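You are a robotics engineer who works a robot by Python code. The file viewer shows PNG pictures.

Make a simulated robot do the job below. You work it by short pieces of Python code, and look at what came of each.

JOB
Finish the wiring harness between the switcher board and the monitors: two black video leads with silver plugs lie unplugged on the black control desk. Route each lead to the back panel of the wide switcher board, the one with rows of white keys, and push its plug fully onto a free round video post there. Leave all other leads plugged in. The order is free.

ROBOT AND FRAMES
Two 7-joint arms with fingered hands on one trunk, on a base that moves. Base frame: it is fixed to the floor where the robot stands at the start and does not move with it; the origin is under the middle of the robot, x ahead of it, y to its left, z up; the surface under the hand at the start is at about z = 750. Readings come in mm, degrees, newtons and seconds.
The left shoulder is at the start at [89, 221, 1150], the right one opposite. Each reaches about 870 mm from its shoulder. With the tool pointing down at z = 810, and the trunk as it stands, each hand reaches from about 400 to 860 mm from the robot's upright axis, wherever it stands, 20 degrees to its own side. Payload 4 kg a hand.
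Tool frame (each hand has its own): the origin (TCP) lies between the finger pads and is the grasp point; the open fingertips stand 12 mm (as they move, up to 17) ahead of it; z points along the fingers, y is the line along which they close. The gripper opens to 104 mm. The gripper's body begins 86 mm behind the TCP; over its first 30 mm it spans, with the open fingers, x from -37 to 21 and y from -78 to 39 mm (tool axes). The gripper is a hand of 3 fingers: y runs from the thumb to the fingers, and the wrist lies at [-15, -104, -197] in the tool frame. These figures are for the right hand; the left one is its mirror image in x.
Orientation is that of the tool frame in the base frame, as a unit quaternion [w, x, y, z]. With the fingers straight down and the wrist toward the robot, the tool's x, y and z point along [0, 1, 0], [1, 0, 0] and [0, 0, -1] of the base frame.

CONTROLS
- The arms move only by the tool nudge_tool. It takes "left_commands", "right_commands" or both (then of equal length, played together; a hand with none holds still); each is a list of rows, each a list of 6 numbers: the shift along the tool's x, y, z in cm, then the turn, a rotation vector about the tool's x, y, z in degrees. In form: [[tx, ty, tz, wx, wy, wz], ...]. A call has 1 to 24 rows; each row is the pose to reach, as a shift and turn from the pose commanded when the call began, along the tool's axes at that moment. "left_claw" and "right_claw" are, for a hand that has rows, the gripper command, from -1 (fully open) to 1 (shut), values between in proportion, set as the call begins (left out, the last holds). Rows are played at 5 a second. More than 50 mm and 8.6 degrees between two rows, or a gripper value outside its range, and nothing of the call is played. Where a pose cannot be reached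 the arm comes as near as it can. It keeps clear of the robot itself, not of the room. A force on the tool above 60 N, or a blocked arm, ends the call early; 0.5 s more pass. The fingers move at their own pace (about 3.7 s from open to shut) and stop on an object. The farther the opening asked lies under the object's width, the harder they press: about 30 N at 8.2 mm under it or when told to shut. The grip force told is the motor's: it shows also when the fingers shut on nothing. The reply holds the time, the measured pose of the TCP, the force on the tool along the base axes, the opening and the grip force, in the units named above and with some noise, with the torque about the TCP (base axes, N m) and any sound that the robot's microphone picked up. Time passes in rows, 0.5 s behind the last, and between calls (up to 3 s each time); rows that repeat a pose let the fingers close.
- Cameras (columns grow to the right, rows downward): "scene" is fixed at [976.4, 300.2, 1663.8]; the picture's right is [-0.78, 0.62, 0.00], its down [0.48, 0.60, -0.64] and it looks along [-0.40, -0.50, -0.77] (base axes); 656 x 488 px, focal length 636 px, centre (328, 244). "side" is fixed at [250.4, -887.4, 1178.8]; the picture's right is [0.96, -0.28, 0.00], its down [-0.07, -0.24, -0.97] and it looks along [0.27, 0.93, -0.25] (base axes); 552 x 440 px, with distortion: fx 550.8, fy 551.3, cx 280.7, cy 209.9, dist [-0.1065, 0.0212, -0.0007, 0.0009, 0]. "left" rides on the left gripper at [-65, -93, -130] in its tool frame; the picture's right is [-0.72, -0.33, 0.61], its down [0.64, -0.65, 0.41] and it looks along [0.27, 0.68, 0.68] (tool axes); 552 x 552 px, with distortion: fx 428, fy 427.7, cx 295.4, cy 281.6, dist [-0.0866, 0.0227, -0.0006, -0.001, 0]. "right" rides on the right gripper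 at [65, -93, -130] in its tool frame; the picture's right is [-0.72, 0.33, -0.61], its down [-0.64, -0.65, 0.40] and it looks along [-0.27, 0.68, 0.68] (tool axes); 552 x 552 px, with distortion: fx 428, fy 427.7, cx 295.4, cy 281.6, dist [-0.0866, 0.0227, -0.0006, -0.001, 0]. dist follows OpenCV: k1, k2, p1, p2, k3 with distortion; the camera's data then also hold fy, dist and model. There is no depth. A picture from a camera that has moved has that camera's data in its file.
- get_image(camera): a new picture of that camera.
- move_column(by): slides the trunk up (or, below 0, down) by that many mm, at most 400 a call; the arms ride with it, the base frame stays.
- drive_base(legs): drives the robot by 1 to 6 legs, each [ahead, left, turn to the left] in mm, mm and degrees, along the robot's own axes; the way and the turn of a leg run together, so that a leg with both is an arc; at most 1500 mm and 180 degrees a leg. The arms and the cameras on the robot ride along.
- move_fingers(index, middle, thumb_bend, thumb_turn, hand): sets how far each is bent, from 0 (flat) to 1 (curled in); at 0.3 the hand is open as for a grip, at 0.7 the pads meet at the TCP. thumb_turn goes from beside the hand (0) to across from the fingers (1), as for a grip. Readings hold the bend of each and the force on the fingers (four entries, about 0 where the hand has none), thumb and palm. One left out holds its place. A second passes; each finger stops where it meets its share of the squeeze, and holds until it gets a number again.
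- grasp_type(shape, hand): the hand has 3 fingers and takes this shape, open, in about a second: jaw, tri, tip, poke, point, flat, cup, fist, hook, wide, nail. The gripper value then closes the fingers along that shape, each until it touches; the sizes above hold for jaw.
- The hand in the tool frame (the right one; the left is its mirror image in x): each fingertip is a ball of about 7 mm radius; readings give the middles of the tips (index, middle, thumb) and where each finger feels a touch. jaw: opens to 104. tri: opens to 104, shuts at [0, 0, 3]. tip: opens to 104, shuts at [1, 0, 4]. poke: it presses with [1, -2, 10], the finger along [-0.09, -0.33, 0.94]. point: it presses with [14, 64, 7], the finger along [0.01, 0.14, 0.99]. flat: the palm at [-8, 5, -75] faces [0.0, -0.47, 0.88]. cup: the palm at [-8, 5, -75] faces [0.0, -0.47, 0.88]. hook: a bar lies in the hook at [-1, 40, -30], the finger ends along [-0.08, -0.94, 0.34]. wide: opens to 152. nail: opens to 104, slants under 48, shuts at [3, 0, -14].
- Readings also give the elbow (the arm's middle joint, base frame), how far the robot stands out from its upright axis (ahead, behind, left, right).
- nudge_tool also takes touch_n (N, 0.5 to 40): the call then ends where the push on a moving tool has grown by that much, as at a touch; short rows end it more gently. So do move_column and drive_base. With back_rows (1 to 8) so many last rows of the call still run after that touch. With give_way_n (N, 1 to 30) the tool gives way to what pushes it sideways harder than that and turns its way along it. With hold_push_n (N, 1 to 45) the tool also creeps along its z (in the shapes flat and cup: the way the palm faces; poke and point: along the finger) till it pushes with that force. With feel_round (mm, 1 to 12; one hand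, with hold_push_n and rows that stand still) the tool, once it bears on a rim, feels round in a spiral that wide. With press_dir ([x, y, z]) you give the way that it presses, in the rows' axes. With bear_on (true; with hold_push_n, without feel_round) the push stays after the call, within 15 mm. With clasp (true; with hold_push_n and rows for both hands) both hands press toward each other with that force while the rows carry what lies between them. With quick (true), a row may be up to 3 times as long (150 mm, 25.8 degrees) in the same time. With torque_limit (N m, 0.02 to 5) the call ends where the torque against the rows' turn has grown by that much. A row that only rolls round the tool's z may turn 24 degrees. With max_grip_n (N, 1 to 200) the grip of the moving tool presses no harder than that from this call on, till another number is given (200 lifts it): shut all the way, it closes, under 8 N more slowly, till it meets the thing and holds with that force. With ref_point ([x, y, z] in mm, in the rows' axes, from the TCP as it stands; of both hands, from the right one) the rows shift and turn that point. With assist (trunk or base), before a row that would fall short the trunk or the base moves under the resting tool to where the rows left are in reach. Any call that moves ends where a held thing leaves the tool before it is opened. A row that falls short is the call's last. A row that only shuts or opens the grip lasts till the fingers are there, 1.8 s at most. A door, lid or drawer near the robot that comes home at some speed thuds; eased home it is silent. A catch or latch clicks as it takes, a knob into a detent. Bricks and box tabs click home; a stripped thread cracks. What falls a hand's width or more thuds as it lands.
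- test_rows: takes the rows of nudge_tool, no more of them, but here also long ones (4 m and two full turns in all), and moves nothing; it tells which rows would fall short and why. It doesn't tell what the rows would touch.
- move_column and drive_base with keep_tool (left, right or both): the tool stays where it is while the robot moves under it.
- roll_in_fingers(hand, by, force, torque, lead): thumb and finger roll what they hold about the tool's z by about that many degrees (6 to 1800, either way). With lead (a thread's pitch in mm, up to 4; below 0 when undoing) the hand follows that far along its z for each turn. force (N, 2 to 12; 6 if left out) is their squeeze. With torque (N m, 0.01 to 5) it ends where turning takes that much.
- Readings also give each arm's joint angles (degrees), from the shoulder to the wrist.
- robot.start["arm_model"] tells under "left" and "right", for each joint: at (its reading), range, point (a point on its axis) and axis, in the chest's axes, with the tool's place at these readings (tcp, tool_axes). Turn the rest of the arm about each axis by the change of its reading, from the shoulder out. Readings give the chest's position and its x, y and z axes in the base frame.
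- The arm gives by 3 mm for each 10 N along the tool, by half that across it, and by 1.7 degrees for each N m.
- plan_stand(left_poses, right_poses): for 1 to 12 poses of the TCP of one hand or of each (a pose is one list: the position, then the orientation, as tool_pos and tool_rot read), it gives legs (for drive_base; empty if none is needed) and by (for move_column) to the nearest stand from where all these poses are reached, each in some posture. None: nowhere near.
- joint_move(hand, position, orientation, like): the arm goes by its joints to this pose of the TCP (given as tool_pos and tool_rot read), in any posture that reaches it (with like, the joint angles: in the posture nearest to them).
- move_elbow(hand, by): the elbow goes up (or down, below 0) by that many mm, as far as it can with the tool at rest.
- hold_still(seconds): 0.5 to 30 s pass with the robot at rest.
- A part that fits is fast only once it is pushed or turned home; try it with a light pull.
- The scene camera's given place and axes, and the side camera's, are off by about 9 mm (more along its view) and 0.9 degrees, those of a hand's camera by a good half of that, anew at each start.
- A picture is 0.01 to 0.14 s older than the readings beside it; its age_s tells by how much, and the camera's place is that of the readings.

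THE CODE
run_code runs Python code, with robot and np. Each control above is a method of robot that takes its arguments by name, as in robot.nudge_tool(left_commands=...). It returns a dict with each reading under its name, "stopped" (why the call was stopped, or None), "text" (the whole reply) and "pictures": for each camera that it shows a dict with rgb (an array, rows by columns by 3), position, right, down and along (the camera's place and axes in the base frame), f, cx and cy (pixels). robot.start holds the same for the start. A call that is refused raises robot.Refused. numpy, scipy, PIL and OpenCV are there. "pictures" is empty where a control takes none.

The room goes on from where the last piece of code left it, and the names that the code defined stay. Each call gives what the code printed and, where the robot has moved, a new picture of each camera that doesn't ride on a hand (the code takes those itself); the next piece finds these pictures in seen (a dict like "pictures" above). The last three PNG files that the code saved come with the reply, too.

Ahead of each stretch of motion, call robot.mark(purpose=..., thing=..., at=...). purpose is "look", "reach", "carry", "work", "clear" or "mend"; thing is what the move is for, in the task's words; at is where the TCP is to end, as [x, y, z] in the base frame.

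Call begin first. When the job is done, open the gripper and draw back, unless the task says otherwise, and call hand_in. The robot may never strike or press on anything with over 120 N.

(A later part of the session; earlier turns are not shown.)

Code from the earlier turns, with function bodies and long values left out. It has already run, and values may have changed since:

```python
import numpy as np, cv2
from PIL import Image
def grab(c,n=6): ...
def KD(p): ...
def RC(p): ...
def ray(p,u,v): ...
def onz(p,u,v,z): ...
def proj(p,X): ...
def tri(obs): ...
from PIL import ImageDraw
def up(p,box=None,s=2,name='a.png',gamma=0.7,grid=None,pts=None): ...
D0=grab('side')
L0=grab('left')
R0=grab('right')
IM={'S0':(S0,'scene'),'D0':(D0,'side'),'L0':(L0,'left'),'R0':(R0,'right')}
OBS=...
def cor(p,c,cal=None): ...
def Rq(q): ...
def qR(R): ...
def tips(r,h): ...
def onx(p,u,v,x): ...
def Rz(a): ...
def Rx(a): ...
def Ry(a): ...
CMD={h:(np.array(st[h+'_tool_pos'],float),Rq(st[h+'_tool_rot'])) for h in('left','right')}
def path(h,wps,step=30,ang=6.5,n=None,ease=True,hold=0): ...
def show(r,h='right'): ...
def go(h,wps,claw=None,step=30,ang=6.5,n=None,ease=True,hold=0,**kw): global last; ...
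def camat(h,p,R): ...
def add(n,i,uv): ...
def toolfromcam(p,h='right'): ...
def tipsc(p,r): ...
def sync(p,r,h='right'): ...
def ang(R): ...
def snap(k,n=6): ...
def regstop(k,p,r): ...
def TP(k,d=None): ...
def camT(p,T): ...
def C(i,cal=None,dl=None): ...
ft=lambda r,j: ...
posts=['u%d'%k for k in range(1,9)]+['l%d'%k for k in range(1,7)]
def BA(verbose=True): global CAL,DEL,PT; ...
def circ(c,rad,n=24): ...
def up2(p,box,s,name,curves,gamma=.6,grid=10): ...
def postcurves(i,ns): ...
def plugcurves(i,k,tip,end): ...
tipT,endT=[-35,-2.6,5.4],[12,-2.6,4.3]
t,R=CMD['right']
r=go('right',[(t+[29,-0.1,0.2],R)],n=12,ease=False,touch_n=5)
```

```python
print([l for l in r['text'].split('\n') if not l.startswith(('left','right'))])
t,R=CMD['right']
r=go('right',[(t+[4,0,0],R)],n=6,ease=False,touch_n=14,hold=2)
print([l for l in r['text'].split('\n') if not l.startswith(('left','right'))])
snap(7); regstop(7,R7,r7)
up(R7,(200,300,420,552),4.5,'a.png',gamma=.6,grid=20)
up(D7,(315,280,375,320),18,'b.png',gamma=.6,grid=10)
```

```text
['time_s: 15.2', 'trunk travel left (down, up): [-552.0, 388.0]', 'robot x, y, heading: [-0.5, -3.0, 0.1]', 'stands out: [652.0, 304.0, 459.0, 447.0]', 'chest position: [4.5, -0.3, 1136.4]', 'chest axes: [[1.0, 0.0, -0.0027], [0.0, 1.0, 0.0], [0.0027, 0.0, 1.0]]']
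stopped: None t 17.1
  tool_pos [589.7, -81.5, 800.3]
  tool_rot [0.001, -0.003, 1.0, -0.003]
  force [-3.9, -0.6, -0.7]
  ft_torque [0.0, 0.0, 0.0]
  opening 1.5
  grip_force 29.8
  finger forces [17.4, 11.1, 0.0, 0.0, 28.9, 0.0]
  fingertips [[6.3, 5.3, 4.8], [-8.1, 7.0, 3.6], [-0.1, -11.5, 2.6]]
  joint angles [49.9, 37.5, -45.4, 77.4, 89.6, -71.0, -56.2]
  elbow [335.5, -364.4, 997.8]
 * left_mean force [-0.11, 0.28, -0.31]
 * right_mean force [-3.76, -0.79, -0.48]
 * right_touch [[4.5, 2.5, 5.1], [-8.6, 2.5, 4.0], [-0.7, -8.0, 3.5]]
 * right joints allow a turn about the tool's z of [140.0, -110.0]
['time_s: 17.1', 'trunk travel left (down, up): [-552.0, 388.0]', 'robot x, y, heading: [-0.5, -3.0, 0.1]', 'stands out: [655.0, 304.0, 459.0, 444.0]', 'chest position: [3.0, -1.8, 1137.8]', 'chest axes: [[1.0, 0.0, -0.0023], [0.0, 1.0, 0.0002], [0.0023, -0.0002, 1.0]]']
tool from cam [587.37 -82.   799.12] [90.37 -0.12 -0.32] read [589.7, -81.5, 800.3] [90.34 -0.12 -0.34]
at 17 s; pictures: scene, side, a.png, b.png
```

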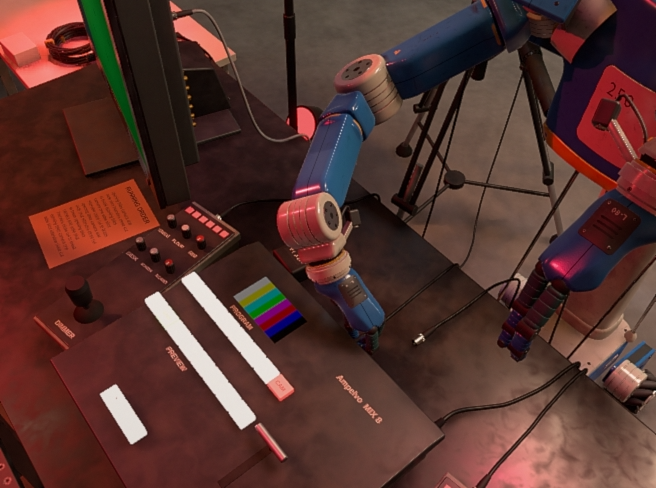

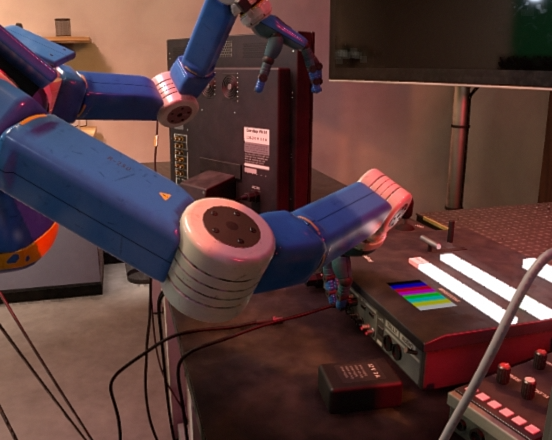

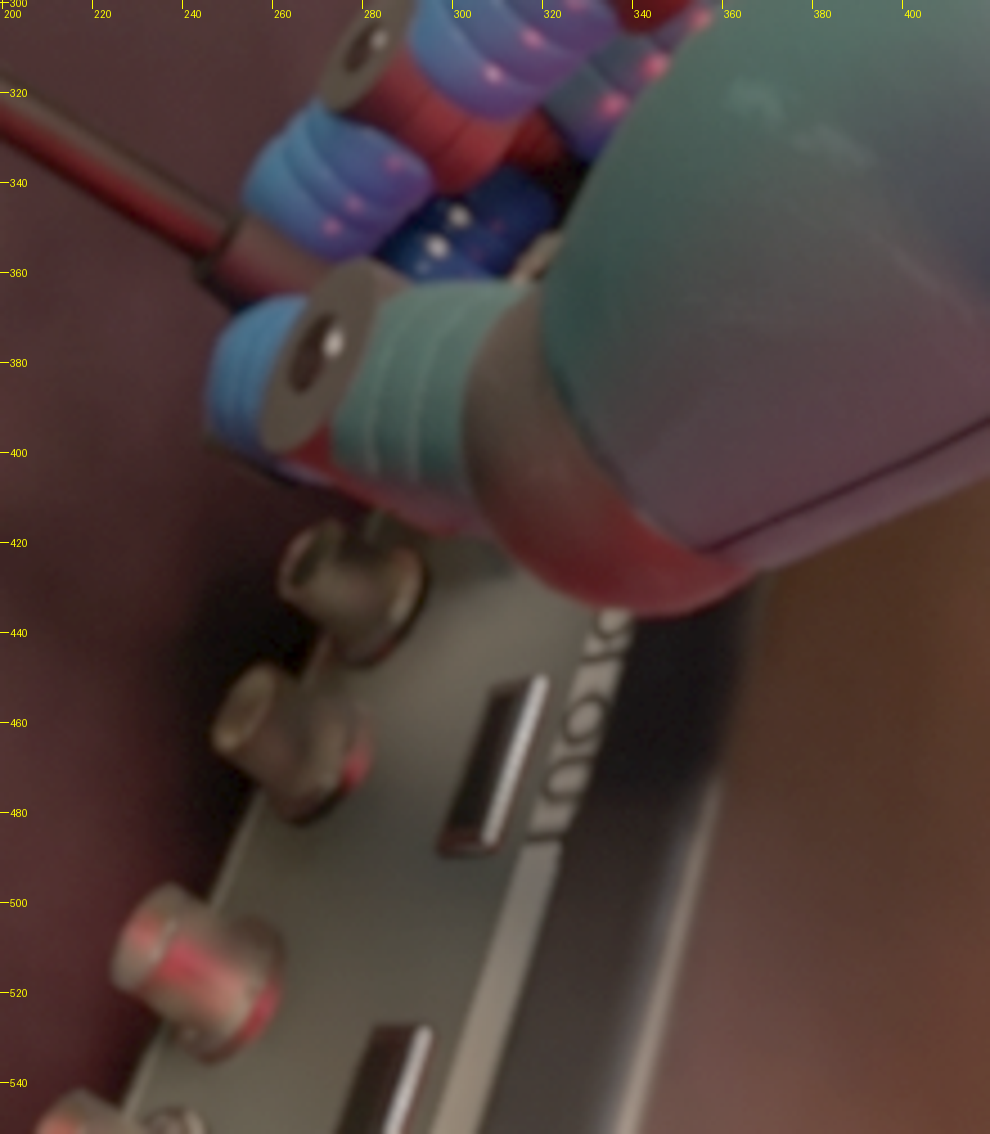

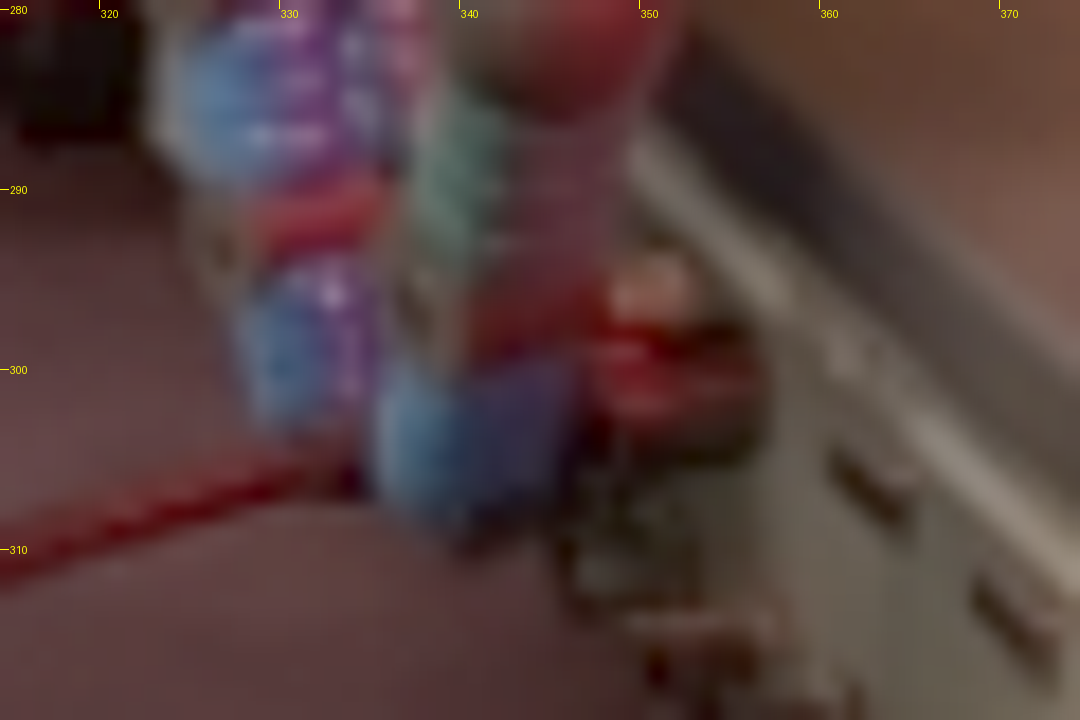

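```python
up(R5,(335,455,405,540),12,'a.png',gamma=.55,grid=5)
up(R7,(280,430,350,552),9,'b.png',gamma=.55,grid=5)
a=np.hstack([D['rgb'][285:320,335:372] for D in (D0,D5,D6,D7)])
up({'rgb':a},None,10,'c.png',gamma=.55)
```

```text
at 17 s; pictures: a.png, b.png, c.png
```

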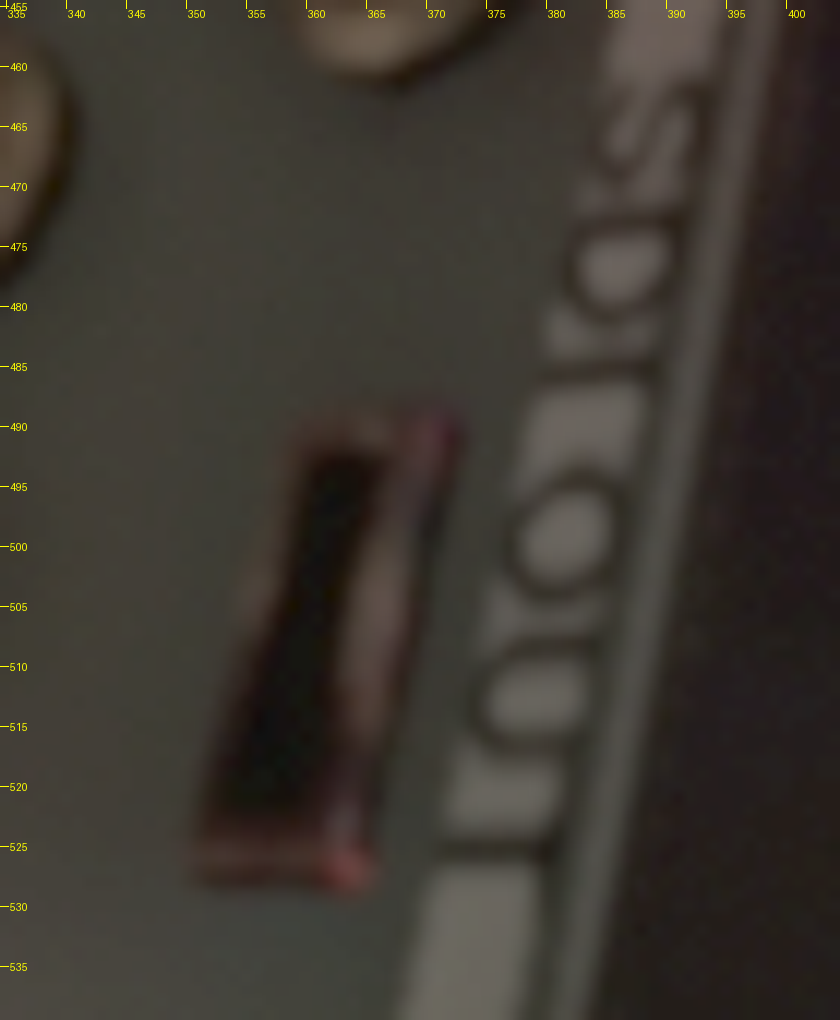

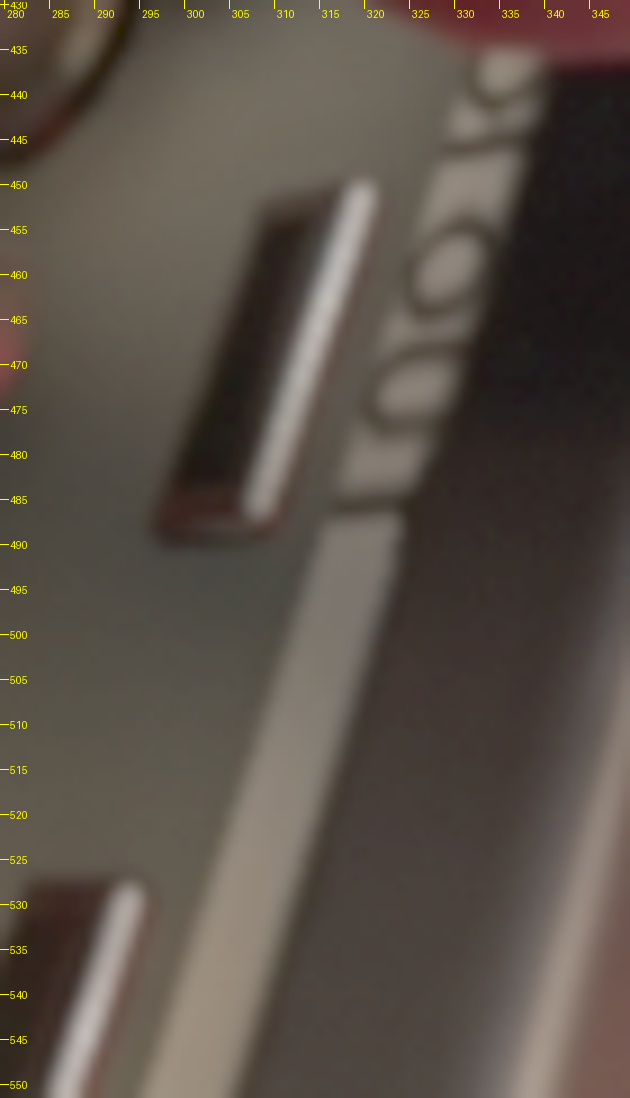

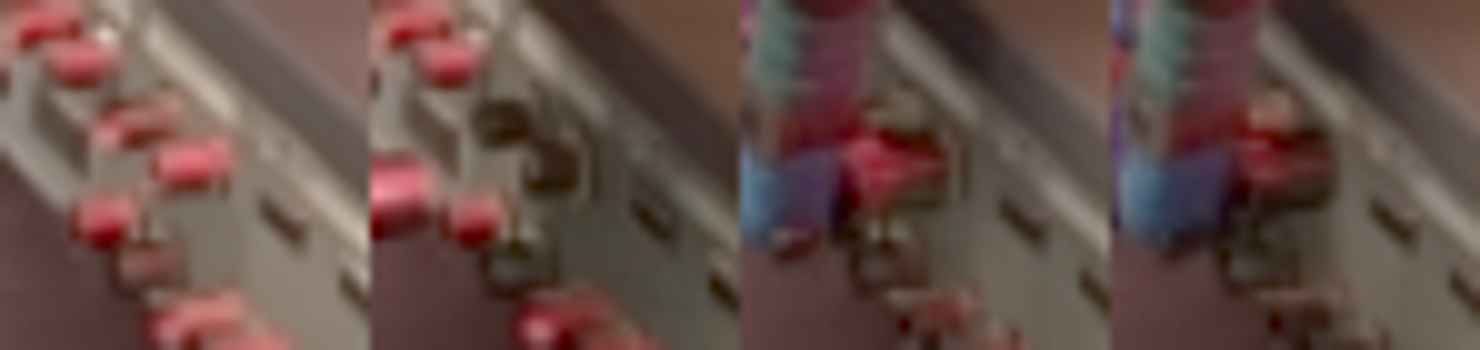

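```python
t,R=CMD['right']
r=go('right',[(t+[3,0,0],R)],n=6,ease=False,touch_n=9,hold=2)
print([l for l in r['text'].split('\n') if not l.startswith(('left','right','chest','stands','trunk','robot'))])
snap(8); regstop(8,R8,r8)
a=np.hstack([D['rgb'][320:500,225:345] for D in (R6,R7,R8)])
up({'rgb':a},None,4,'a.png',gamma=.55)
a=np.hstack([D['rgb'][285:320,335:372] for D in (D0,D6,D7,D8)])
up({'rgb':a},None,10,'c.png',gamma=.55)
```

```text
stopped: None t 18.9
  tool_pos [589.9, -80.9, 800.1]
  tool_rot [0.0, -0.004, 1.0, -0.003]
  force [-8.8, -0.9, 0.6]
  ft_torque [0.0, 0.01, 0.0]
  opening 1.2
  grip_force 29.4
  finger forces [18.5, 10.1, 0.0, 0.2, 29.1, 0.0]
  fingertips [[6.3, 5.3, 4.8], [-8.1, 7.0, 3.6], [1.8, -12.0, 3.3]]
  joint angles [50.2, 37.0, -45.5, 76.5, 89.8, -71.3, -56.6]
  elbow [337.6, -361.3, 997.1]
 * left_mean force [-0.32, -0.3, -0.04]
 * right_mean force [-8.62, -0.8, 0.53]
 * right_touch [[5.6, 2.8, 5.1], [-8.1, 2.3, 3.4], [0.5, -7.3, 4.1]]
 * right joints allow a turn about the tool's z of [220.0, -90.0]
['time_s: 18.9']
tool from cam [589.2  -81.84 799.84] [90.45  0.12 -0.33] read [589.9, -80.9, 800.1] [90.46 -0.   -0.34]
at 19 s; pictures: scene, side, a.png, c.png
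```

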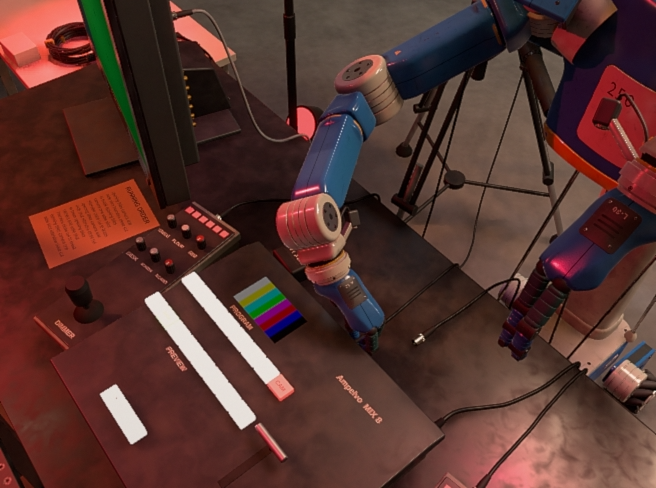

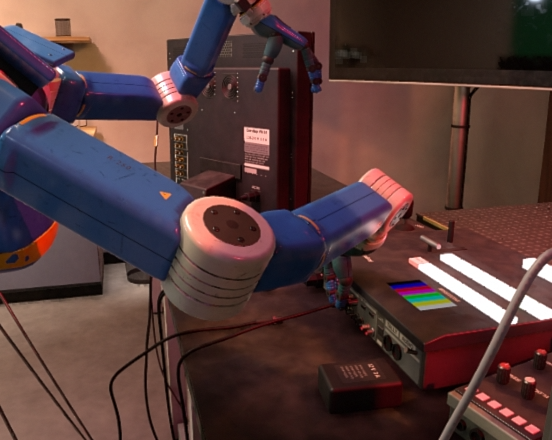

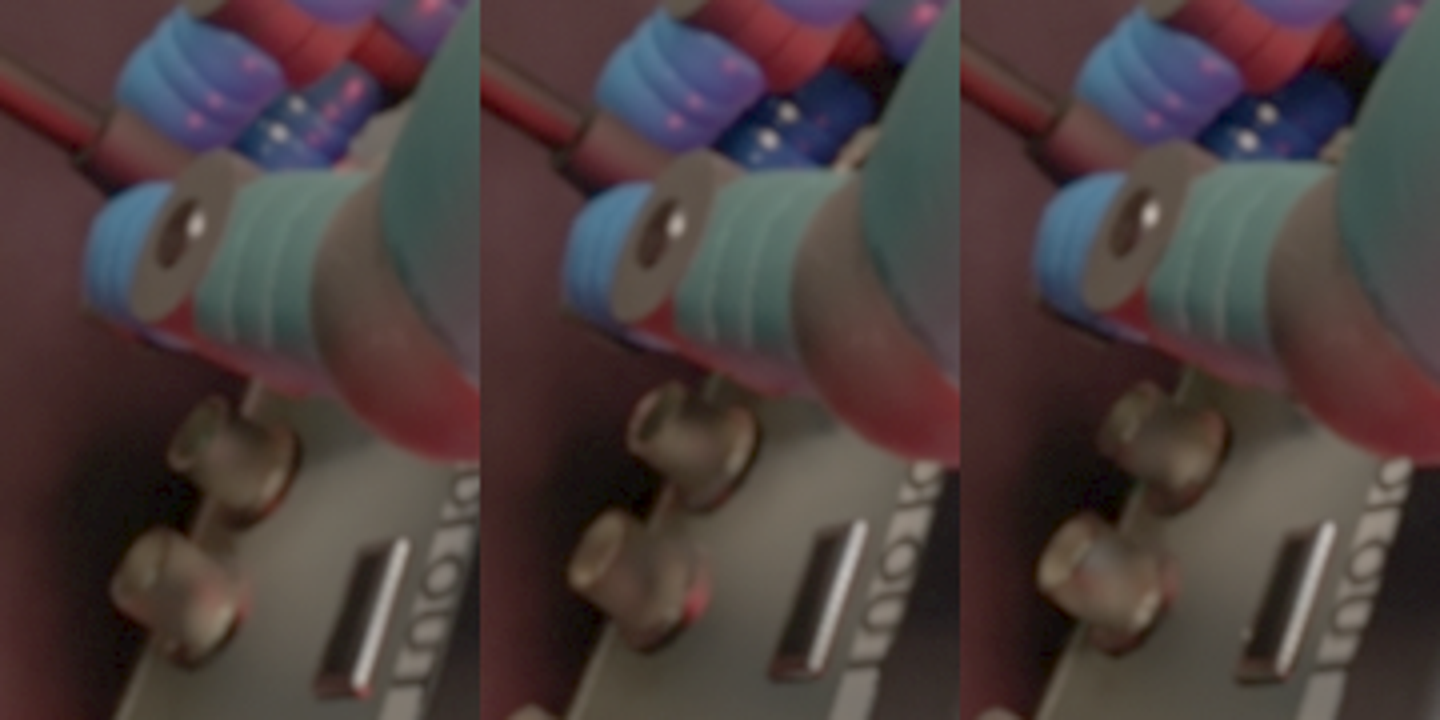

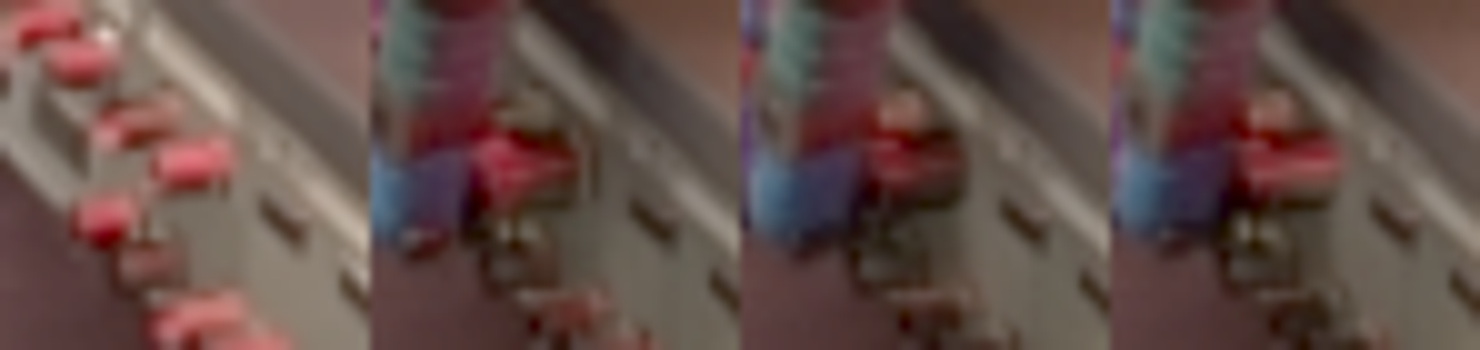

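```python
def other(r): print([l for l in r['text'].split('\n') if not l.startswith(('left','right','chest','stands','trunk','robot'))])
t,R=CMD['right']
r=go('right',[(t+[2.5,0,0],R)],n=4,ease=False,touch_n=8); other(r)
snap(9); regstop(9,R9,r9)
robot.mark(purpose='work',thing='first plug: light pull to check that it holds',at=[585,-81,800])
r=go('right',[(t+[-7,0,0],R)],n=6,ease=False,hold=2); other(r)
snap(10); regstop(10,R10,r10)
a=np.hstack([D['rgb'][320:500,225:345] for D in (R6,R9,R10)])
up({'rgb':a},None,4,'a.png',gamma=.55)
a=np.hstack([D['rgb'][285:320,335:372] for D in (D6,D8,D9,D10)])
up({'rgb':a},None,10,'c.png',gamma=.55)
```

```text
stopped: None t 19.9
  tool_pos [590.3, -80.8, 800.2]
  tool_rot [-0.001, -0.004, 1.0, -0.003]
  force [-11.3, -1.9, 0.9]
  ft_torque [0.01, 0.1, 0.02]
  opening 1.2
  grip_force 29.8
  finger forces [18.7, 9.8, 0.1, 0.0, 29.1, 0.1]
  fingertips [[6.3, 5.3, 4.8], [-7.8, 6.2, 3.7], [1.8, -12.0, 3.3]]
  joint angles [50.3, 36.9, -45.4, 76.1, 89.9, -71.4, -56.8]
  elbow [338.4, -359.0, 996.4]
 * right_touch [[6.2, 2.9, 4.9], [-7.8, 2.7, 4.0], [1.9, -8.4, 4.0]]
 * right joints allow a turn about the tool's z of [220.0, -80.0]
['time_s: 19.9']
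tool from cam [589.08 -81.82 800.31] [90.56  0.13 -0.33] read [590.3, -80.8, 800.2] [90.46  0.11 -0.34]
stopped: None t 21.6
  tool_pos [586.3, -80.8, 798.9]
  tool_rot [0.002, -0.002, 1.0, -0.004]
  force [-0.5, 0.7, 0.5]
  ft_torque [0.0, 0.0, 0.0]
  opening 1.2
  grip_force 30.0
  finger forces [18.0, 11.1, 0.1, 0.1, 28.4, 0.0]
  fingertips [[6.3, 5.3, 4.8], [-9.5, 6.9, 4.4], [0.8, -11.3, 3.7]]
  joint angles [49.5, 37.8, -45.3, 78.4, 89.4, -70.9, -55.8]
  elbow [333.2, -364.3, 993.3]
 * left_mean force [0.11, -0.17, -0.22]
 * right_mean force [-0.65, 0.1, -0.03]
 * right_touch [[6.0, 1.9, 5.0], [-9.7, 2.2, 3.8], [0.9, -8.1, 3.2]]
 * right joints allow a turn about the tool's z of [140.0, -110.0]
['time_s: 21.6']
tool from cam [583.94 -82.28 799.69] [90.48 -0.19 -0.32] read [586.3, -80.8, 798.9] [90.23 -0.23 -0.46]
at 22 s; pictures: scene, side, a.png, c.png
```

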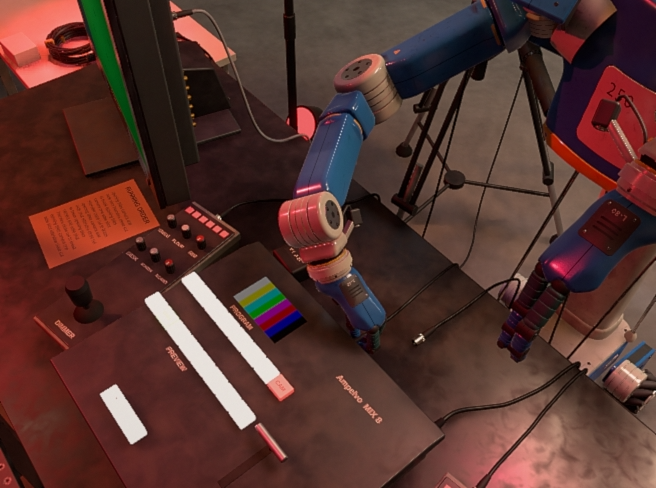

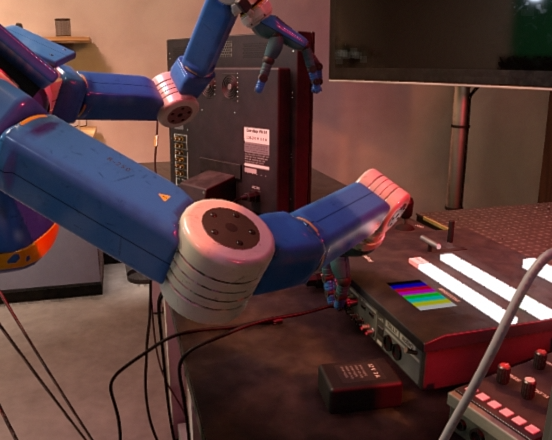

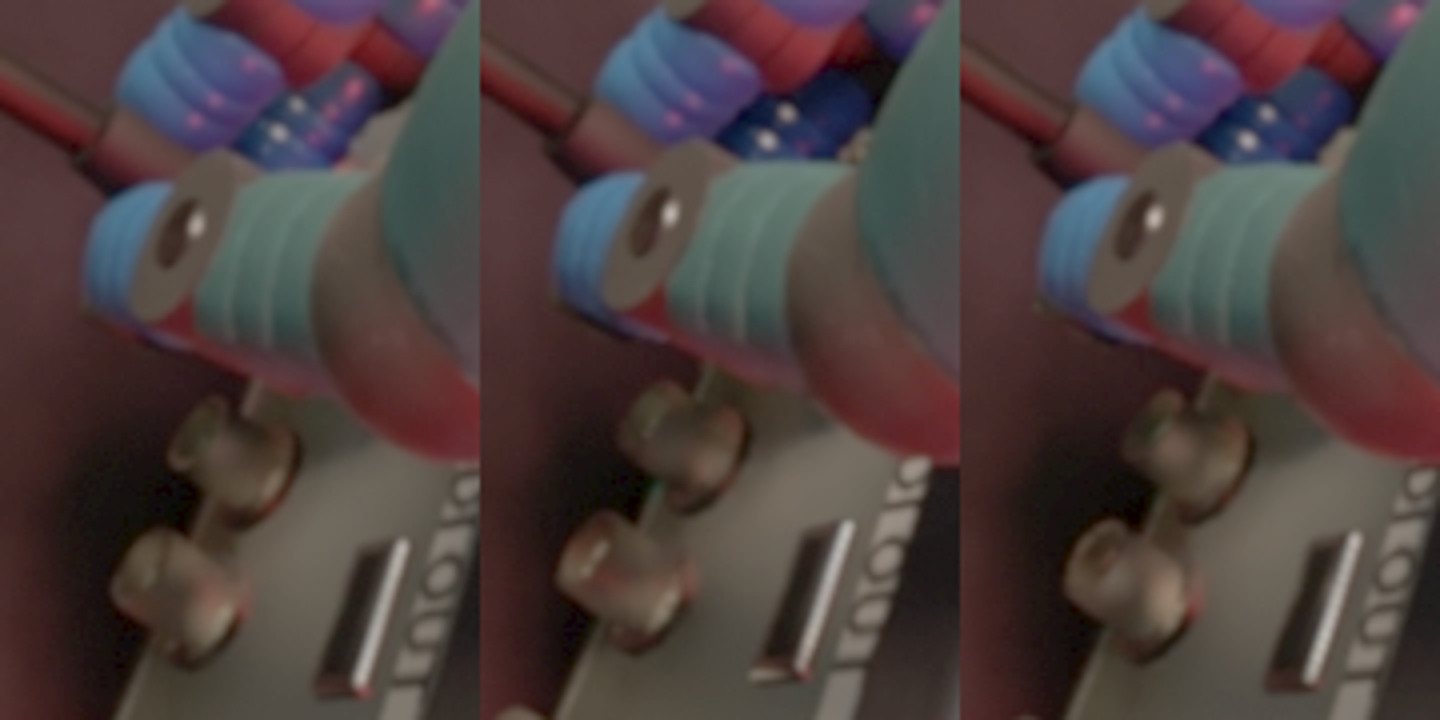

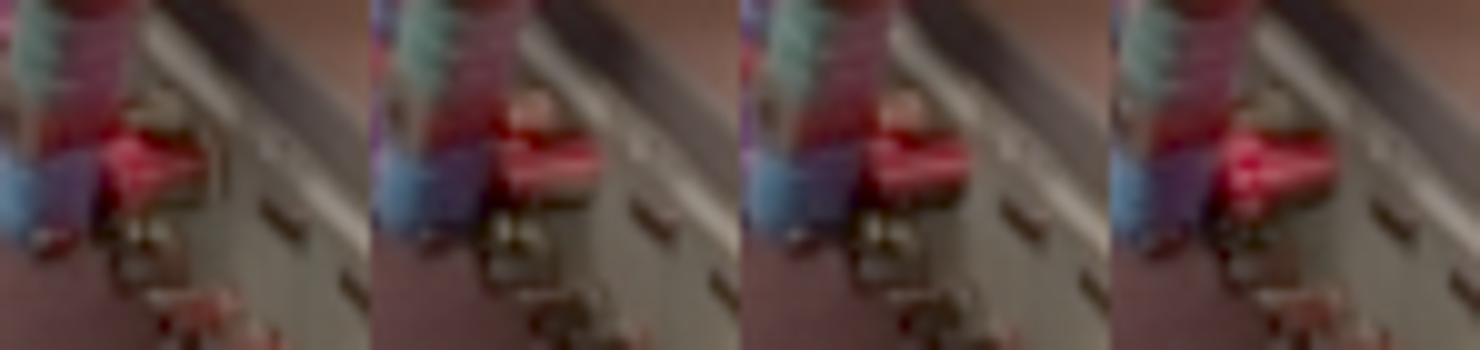

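```python
def shift(A,B,box,m=14):
    a=cv2.resize(A['rgb'].astype(np.float32).mean(2),None,fx=4,fy=4,interpolation=cv2.INTER_CUBIC);b=cv2.resize(B['rgb'].astype(np.float32).mean(2),None,fx=4,fy=4,interpolation=cv2.INTER_CUBIC)
    x0,y0,x1,y1=[4*v for v in box];m*=4
    s=cv2.matchTemplate(b[y0-m:y1+m,x0-m:x1+m],a[y0:y1,x0:x1],cv2.TM_CCOEFF_NORMED);_,v,_,l=cv2.minMaxLoc(s)
    return (np.array(l)-m)/4,round(v,2)
t,R=TP(7)
print('px/mm boot',proj(C('R7'),t+R@[11,-2.6,4.3])-proj(C('R7'),t+R@[12,-2.6,4.3]),'panel',proj(C('R7'),[622,-115,807])-proj(C('R7'),[621,-115,807]))
for k in (5,6,7,8,9,10):
    B=IM['R%d'%k][0]; print(k,'boot',shift(R7,B,(236,342,256,362),6),'label',shift(R7,B,(315,450,333,490)),'thumb side',shift(D7,IM['D%d'%k][0],(325,280,348,310),5))
a=np.hstack([D['rgb'][332:372,228:268] for D in (R6,R7,R9,R10)])
up({'rgb':a},None,9,'a.png',gamma=.5)
a=np.vstack([D['rgb'][293:309,335:365] for D in (D0,D6,D7,D9,D10)])
up({'rgb':a},None,14,'c.png',gamma=.55)
```

```text
px/mm boot [[1.79 1.45]] panel [[1.8  1.32]]
5 boot (array([ 1.75, -2.  ]), 0.91) label (array([ 8., -8.]), 0.4) thumb side (array([5.  , 0.75]), 0.34)
6 boot (array([-0.5,  0.5]), 0.96) label (array([5.75, 4.5 ]), 0.98) thumb side (array([-1.75,  0.25]), 0.92)
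7 boot (array([0., 0.]), 1.0) label (array([0., 0.]), 1.0) thumb side (array([0., 0.]), 1.0)
8 boot (array([-1.5, -3. ]), 0.98) label (array([-3. ,  0.5]), 0.99) thumb side (array([ 0.25, -0.25]), 0.95)
9 boot (array([-1.25, -3.75]), 0.96) label (array([-3.5 ,  0.25]), 0.99) thumb side (array([ 0.25, -0.25]), 0.94)
10 boot (array([ 0. , -1.5]), 0.98) label (array([3.75, 3.  ]), 0.98) thumb side (array([-1.25,  0.25]), 0.93)
at 22 s; pictures: a.png, c.png
```

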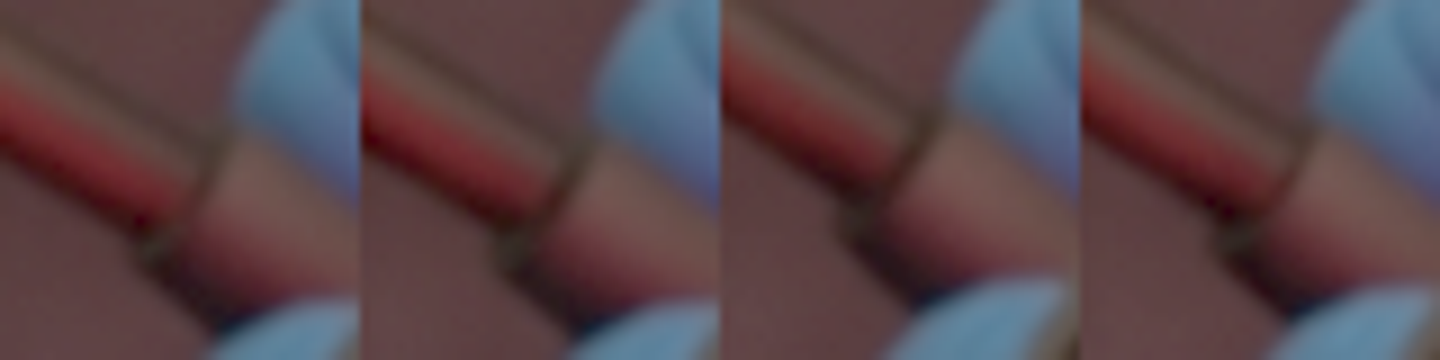

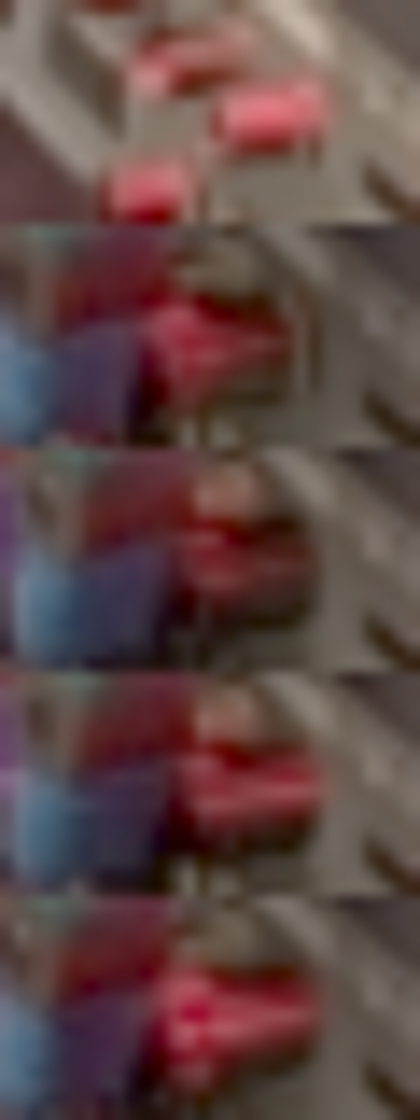

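```python
t,R=CMD['right']
r=go('right',[(t+[-3,0,0],R)],n=4,ease=False,hold=2,touch_n=4); other(r)
snap(11); regstop(11,R11,r11)
def depth(k):
    B=IM['R%d'%k][0]; b=shift(R7,B,(236,342,256,362),8); l=shift(R7,B,(315,450,333,490),24); u=np.array([.79,.61])/2.27; w=np.array([.61,-.79])/2.4
    print(k,'boot',b,'label',l,'plug depth %.1f hand %.1f, lateral boot %.1f label %.1f'%((b[0]-l[0])@u,-l[0]@u,b[0]@w,l[0]@w))
for k in (6,7,8,9,10,11): depth(k)
a=np.vstack([D['rgb'][293:309,335:365] for D in (D6,D7,D9,D10,D11)])
up({'rgb':a},None,14,'c.png',gamma=.55)
up(R11,(200,300,420,552),4.5,'a.png',gamma=.6,grid=20)
```

```text
stopped: None t 23.0
  tool_pos [583.5, -80.0, 800.2]
  tool_rot [0.002, -0.002, 1.0, -0.004]
  force [-0.6, 0.1, -0.4]
  ft_torque [0.01, -0.03, -0.01]
  opening 1.2
  grip_force 29.9
  finger forces [18.2, 10.7, 0.0, 0.1, 28.5, 0.1]
  fingertips [[6.3, 5.3, 4.8], [-9.5, 6.9, 4.4], [0.8, -11.3, 3.7]]
  joint angles [49.2, 38.1, -45.3, 79.3, 89.2, -70.8, -55.1]
  elbow [327.8, -367.0, 993.6]
 * left_mean force [-0.23, -0.02, -0.7]
 * right_mean force [0.0, -0.12, 0.77]
 * right_touch [[6.0, 2.0, 4.3], [-8.9, 2.8, 3.5], [0.7, -8.0, 4.1]]
 * right joints allow a turn about the tool's z of [140.0, -120.0]
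['time_s: 23.0']
tool from cam [582.31 -81.42 798.49] [90.41 -0.08 -0.43] read [583.5, -80.0, 800.2] [90.23 -0.23 -0.46]
6 boot (array([-0.5,  0.5]), 0.96) label (array([5.75, 4.5 ]), 0.98) plug depth -3.2 hand -3.2, lateral boot -0.3 label -0.0
7 boot (array([0., 0.]), 1.0) label (array([0., 0.]), 1.0) plug depth 0.0 hand 0.0, lateral boot 0.0 label 0.0
8 boot (array([-1.5, -3. ]), 0.98) label (array([-3. ,  0.5]), 0.99) plug depth -0.4 hand 0.9, lateral boot 0.6 label -0.9
9 boot (array([-1.25, -3.75]), 0.96) label (array([-3.5 ,  0.25]), 0.99) plug depth -0.3 hand 1.2, lateral boot 0.9 label -1.0
10 boot (array([ 0. , -1.5]), 0.98) label (array([3.75, 3.  ]), 0.98) plug depth -2.5 hand -2.1, lateral boot 0.5 label -0.0
11 boot (array([ 0.25, -1.75]), 0.96) label (array([9. , 8.5]), 0.97) plug depth -5.8 hand -5.4, lateral boot 0.6 label -0.5
at 23 s; pictures: scene, side, c.png, a.png
```

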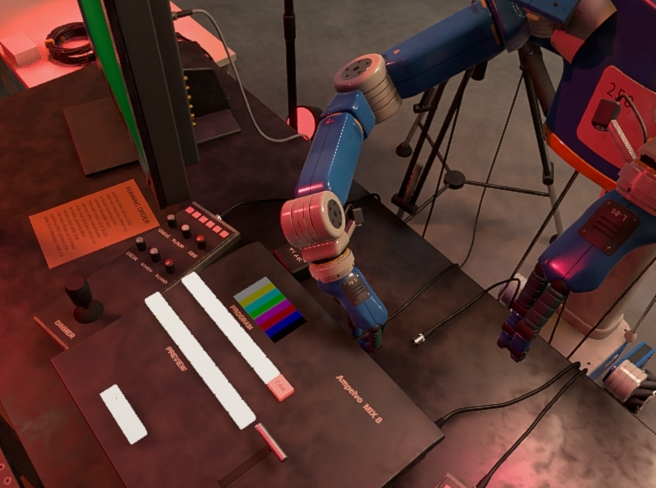

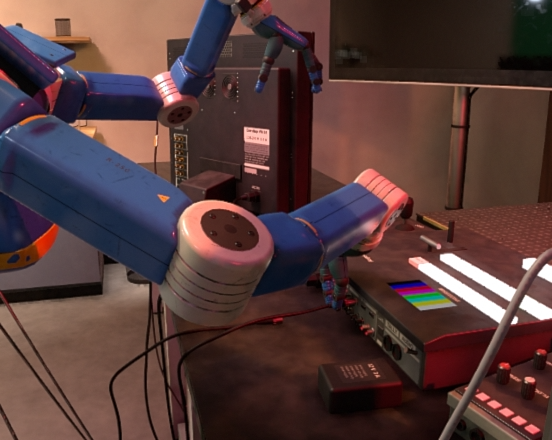

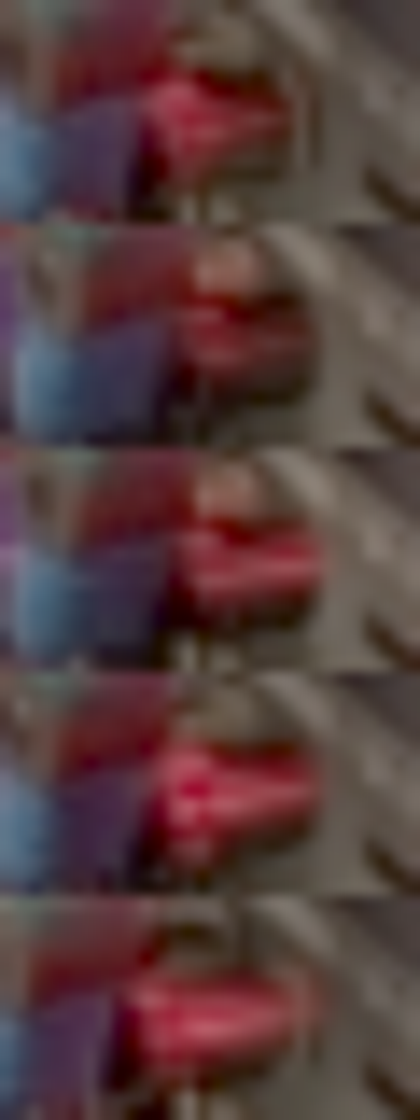

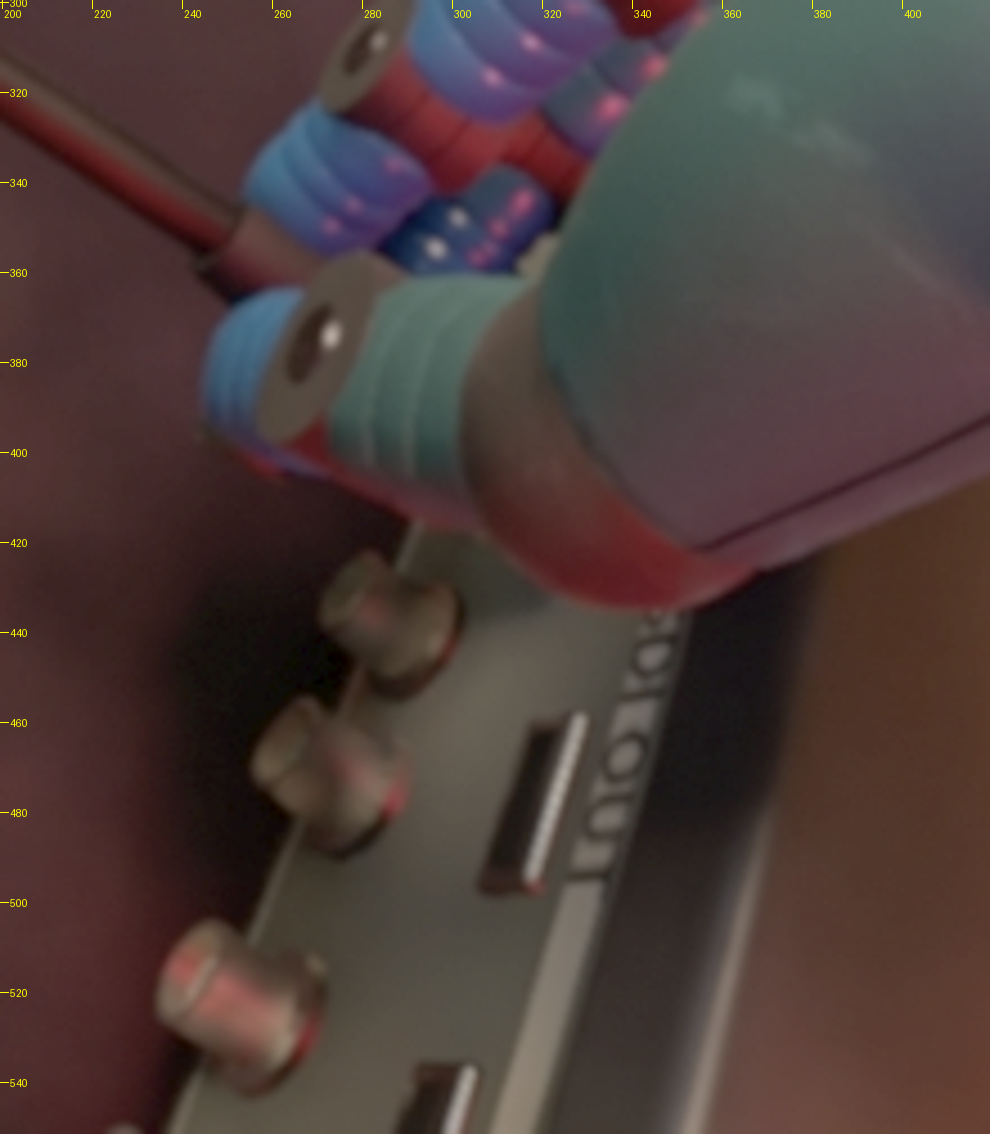

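```python
def crop(p,box,s,g=.55):
    im=Image.fromarray((255*(p['rgb']/255.)**g).astype(np.uint8)).crop(box); return np.array(im.resize((im.width*s,im.height*s),Image.BICUBIC))
Image.fromarray(np.vstack([np.hstack([crop(L0,(445,415,505,475),8),crop(R0,(195,360,255,420),8)]),np.hstack([crop(R2,(420,130,480,190),8),crop(D0,(285,245,315,275),16)])])).save('a.png')
up(R11,None,2,'b.png',gamma=.6,grid=50)
```

```text
at 23 s; pictures: a.png, b.png
```

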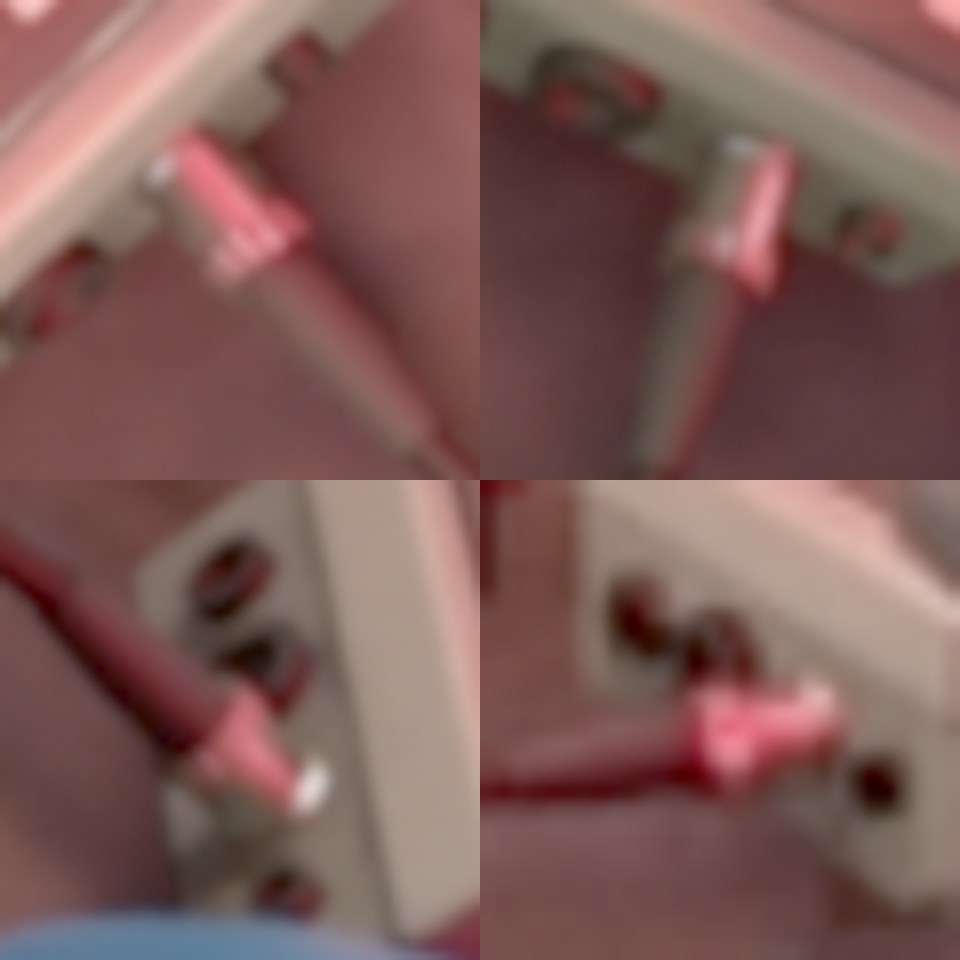

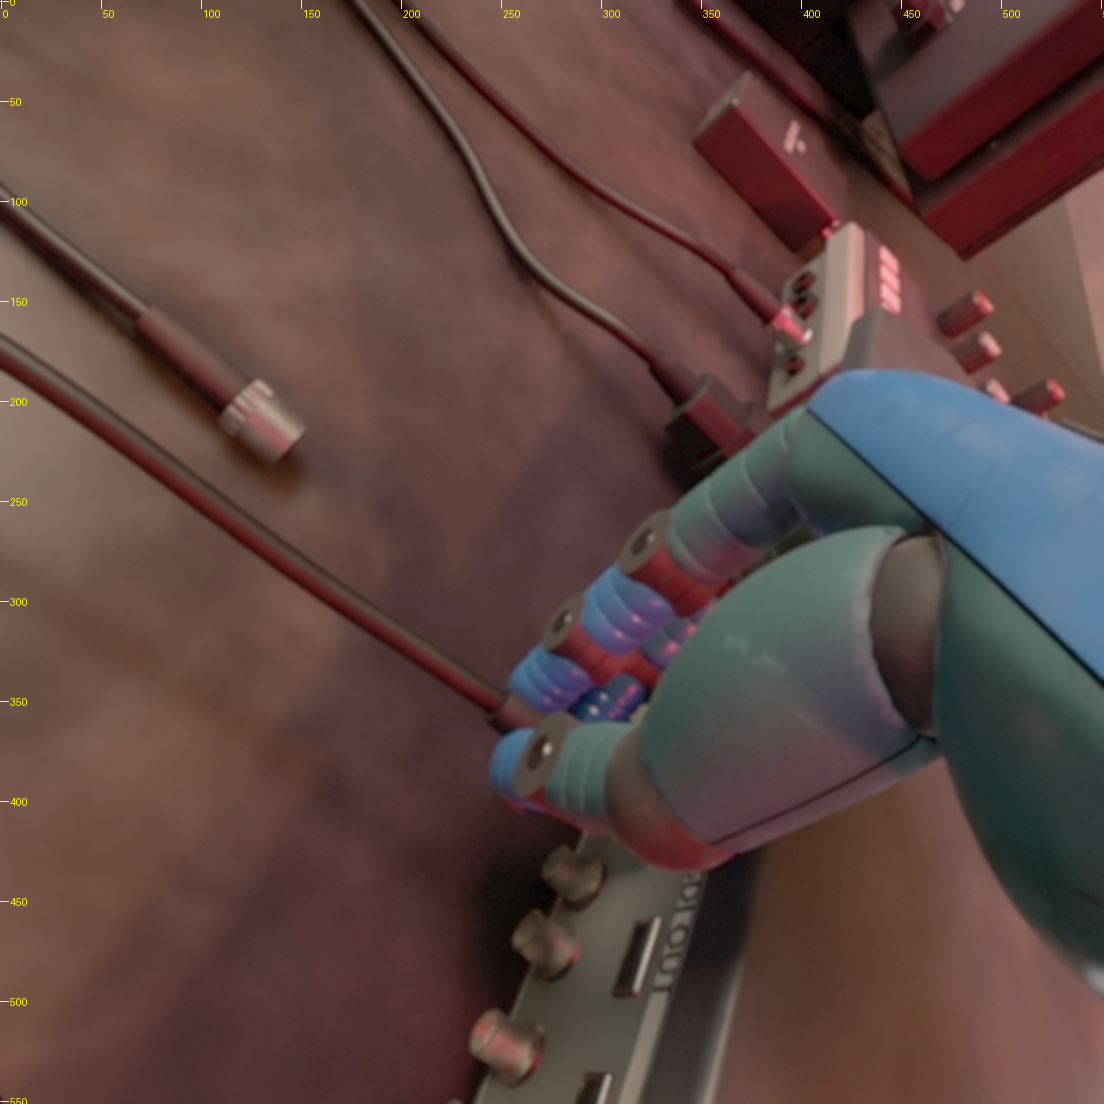

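```python
robot.mark(purpose='mend',thing='first plug: came loose in the pull, feel whether it is on the post',at=[584,-84,800])
t,R=CMD['right']; T11=(t.copy(),R)
r=go('right',[(t+[1,-3,0],R)],n=4,ease=False,hold=2,touch_n=3); other(r)
snap(12); regstop(12,R12,r12); depth(12)
a=np.vstack([D['rgb'][293:309,335:365] for D in (D6,D7,D10,D11,D12)])
up({'rgb':a},None,14,'c.png',gamma=.55)
```

```text
stopped: stopped in row 6 (right hand): the force on the tool changed by as much as was asked; the commanded pose now lies on the row's line, as far along as the tool got t 24.7
  tool_pos [584.3, -81.4, 801.0]
  tool_rot [0.002, -0.004, 1.0, -0.003]
  force [1.0, 1.8, 0.7]
  ft_torque [0.02, -0.03, 0.03]
  opening 0.8
  grip_force 29.9
  finger forces [19.1, 10.0, 0.1, 0.0, 27.6, 0.0]
  fingertips [[7.4, 5.5, 3.8], [-11.4, 8.6, 2.9], [0.8, -11.3, 3.7]]
  joint angles [49.0, 38.3, -45.2, 79.5, 89.3, -70.9, -55.4]
  elbow [330.8, -367.7, 996.7]
 * left_mean force [0.71, -0.03, 0.48]
 * right_mean force [-1.38, 2.65, 0.17]
 * right_touch [[6.3, 1.9, 5.2], [-12.6, 2.8, 3.7], [-0.1, -8.7, 4.3]]
 * right joints allow a turn about the tool's z of [140.0, -120.0]
 * stopped in row 6 (right hand) the force on the tool changed by as much as was asked; the commanded pose now lies on the row's line, as far along as the tool got
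['time_s: 24.7', "stopped in row 6 (right hand): the force on the tool changed by as much as was asked; the commanded pose now lies on the row's line, as far along as the tool got"]
tool from cam [582.7  -82.87 800.38] [90.41 -0.21 -0.28] read [584.3, -81.4, 801.0] [90.46 -0.23 -0.34]
12 boot (array([ 0.  , -0.75]), 0.98) label (array([9.5, 6. ]), 0.96) plug depth -5.1 hand -4.9, lateral boot 0.2 label 0.4
at 25 s; pictures: scene, side, c.png
```

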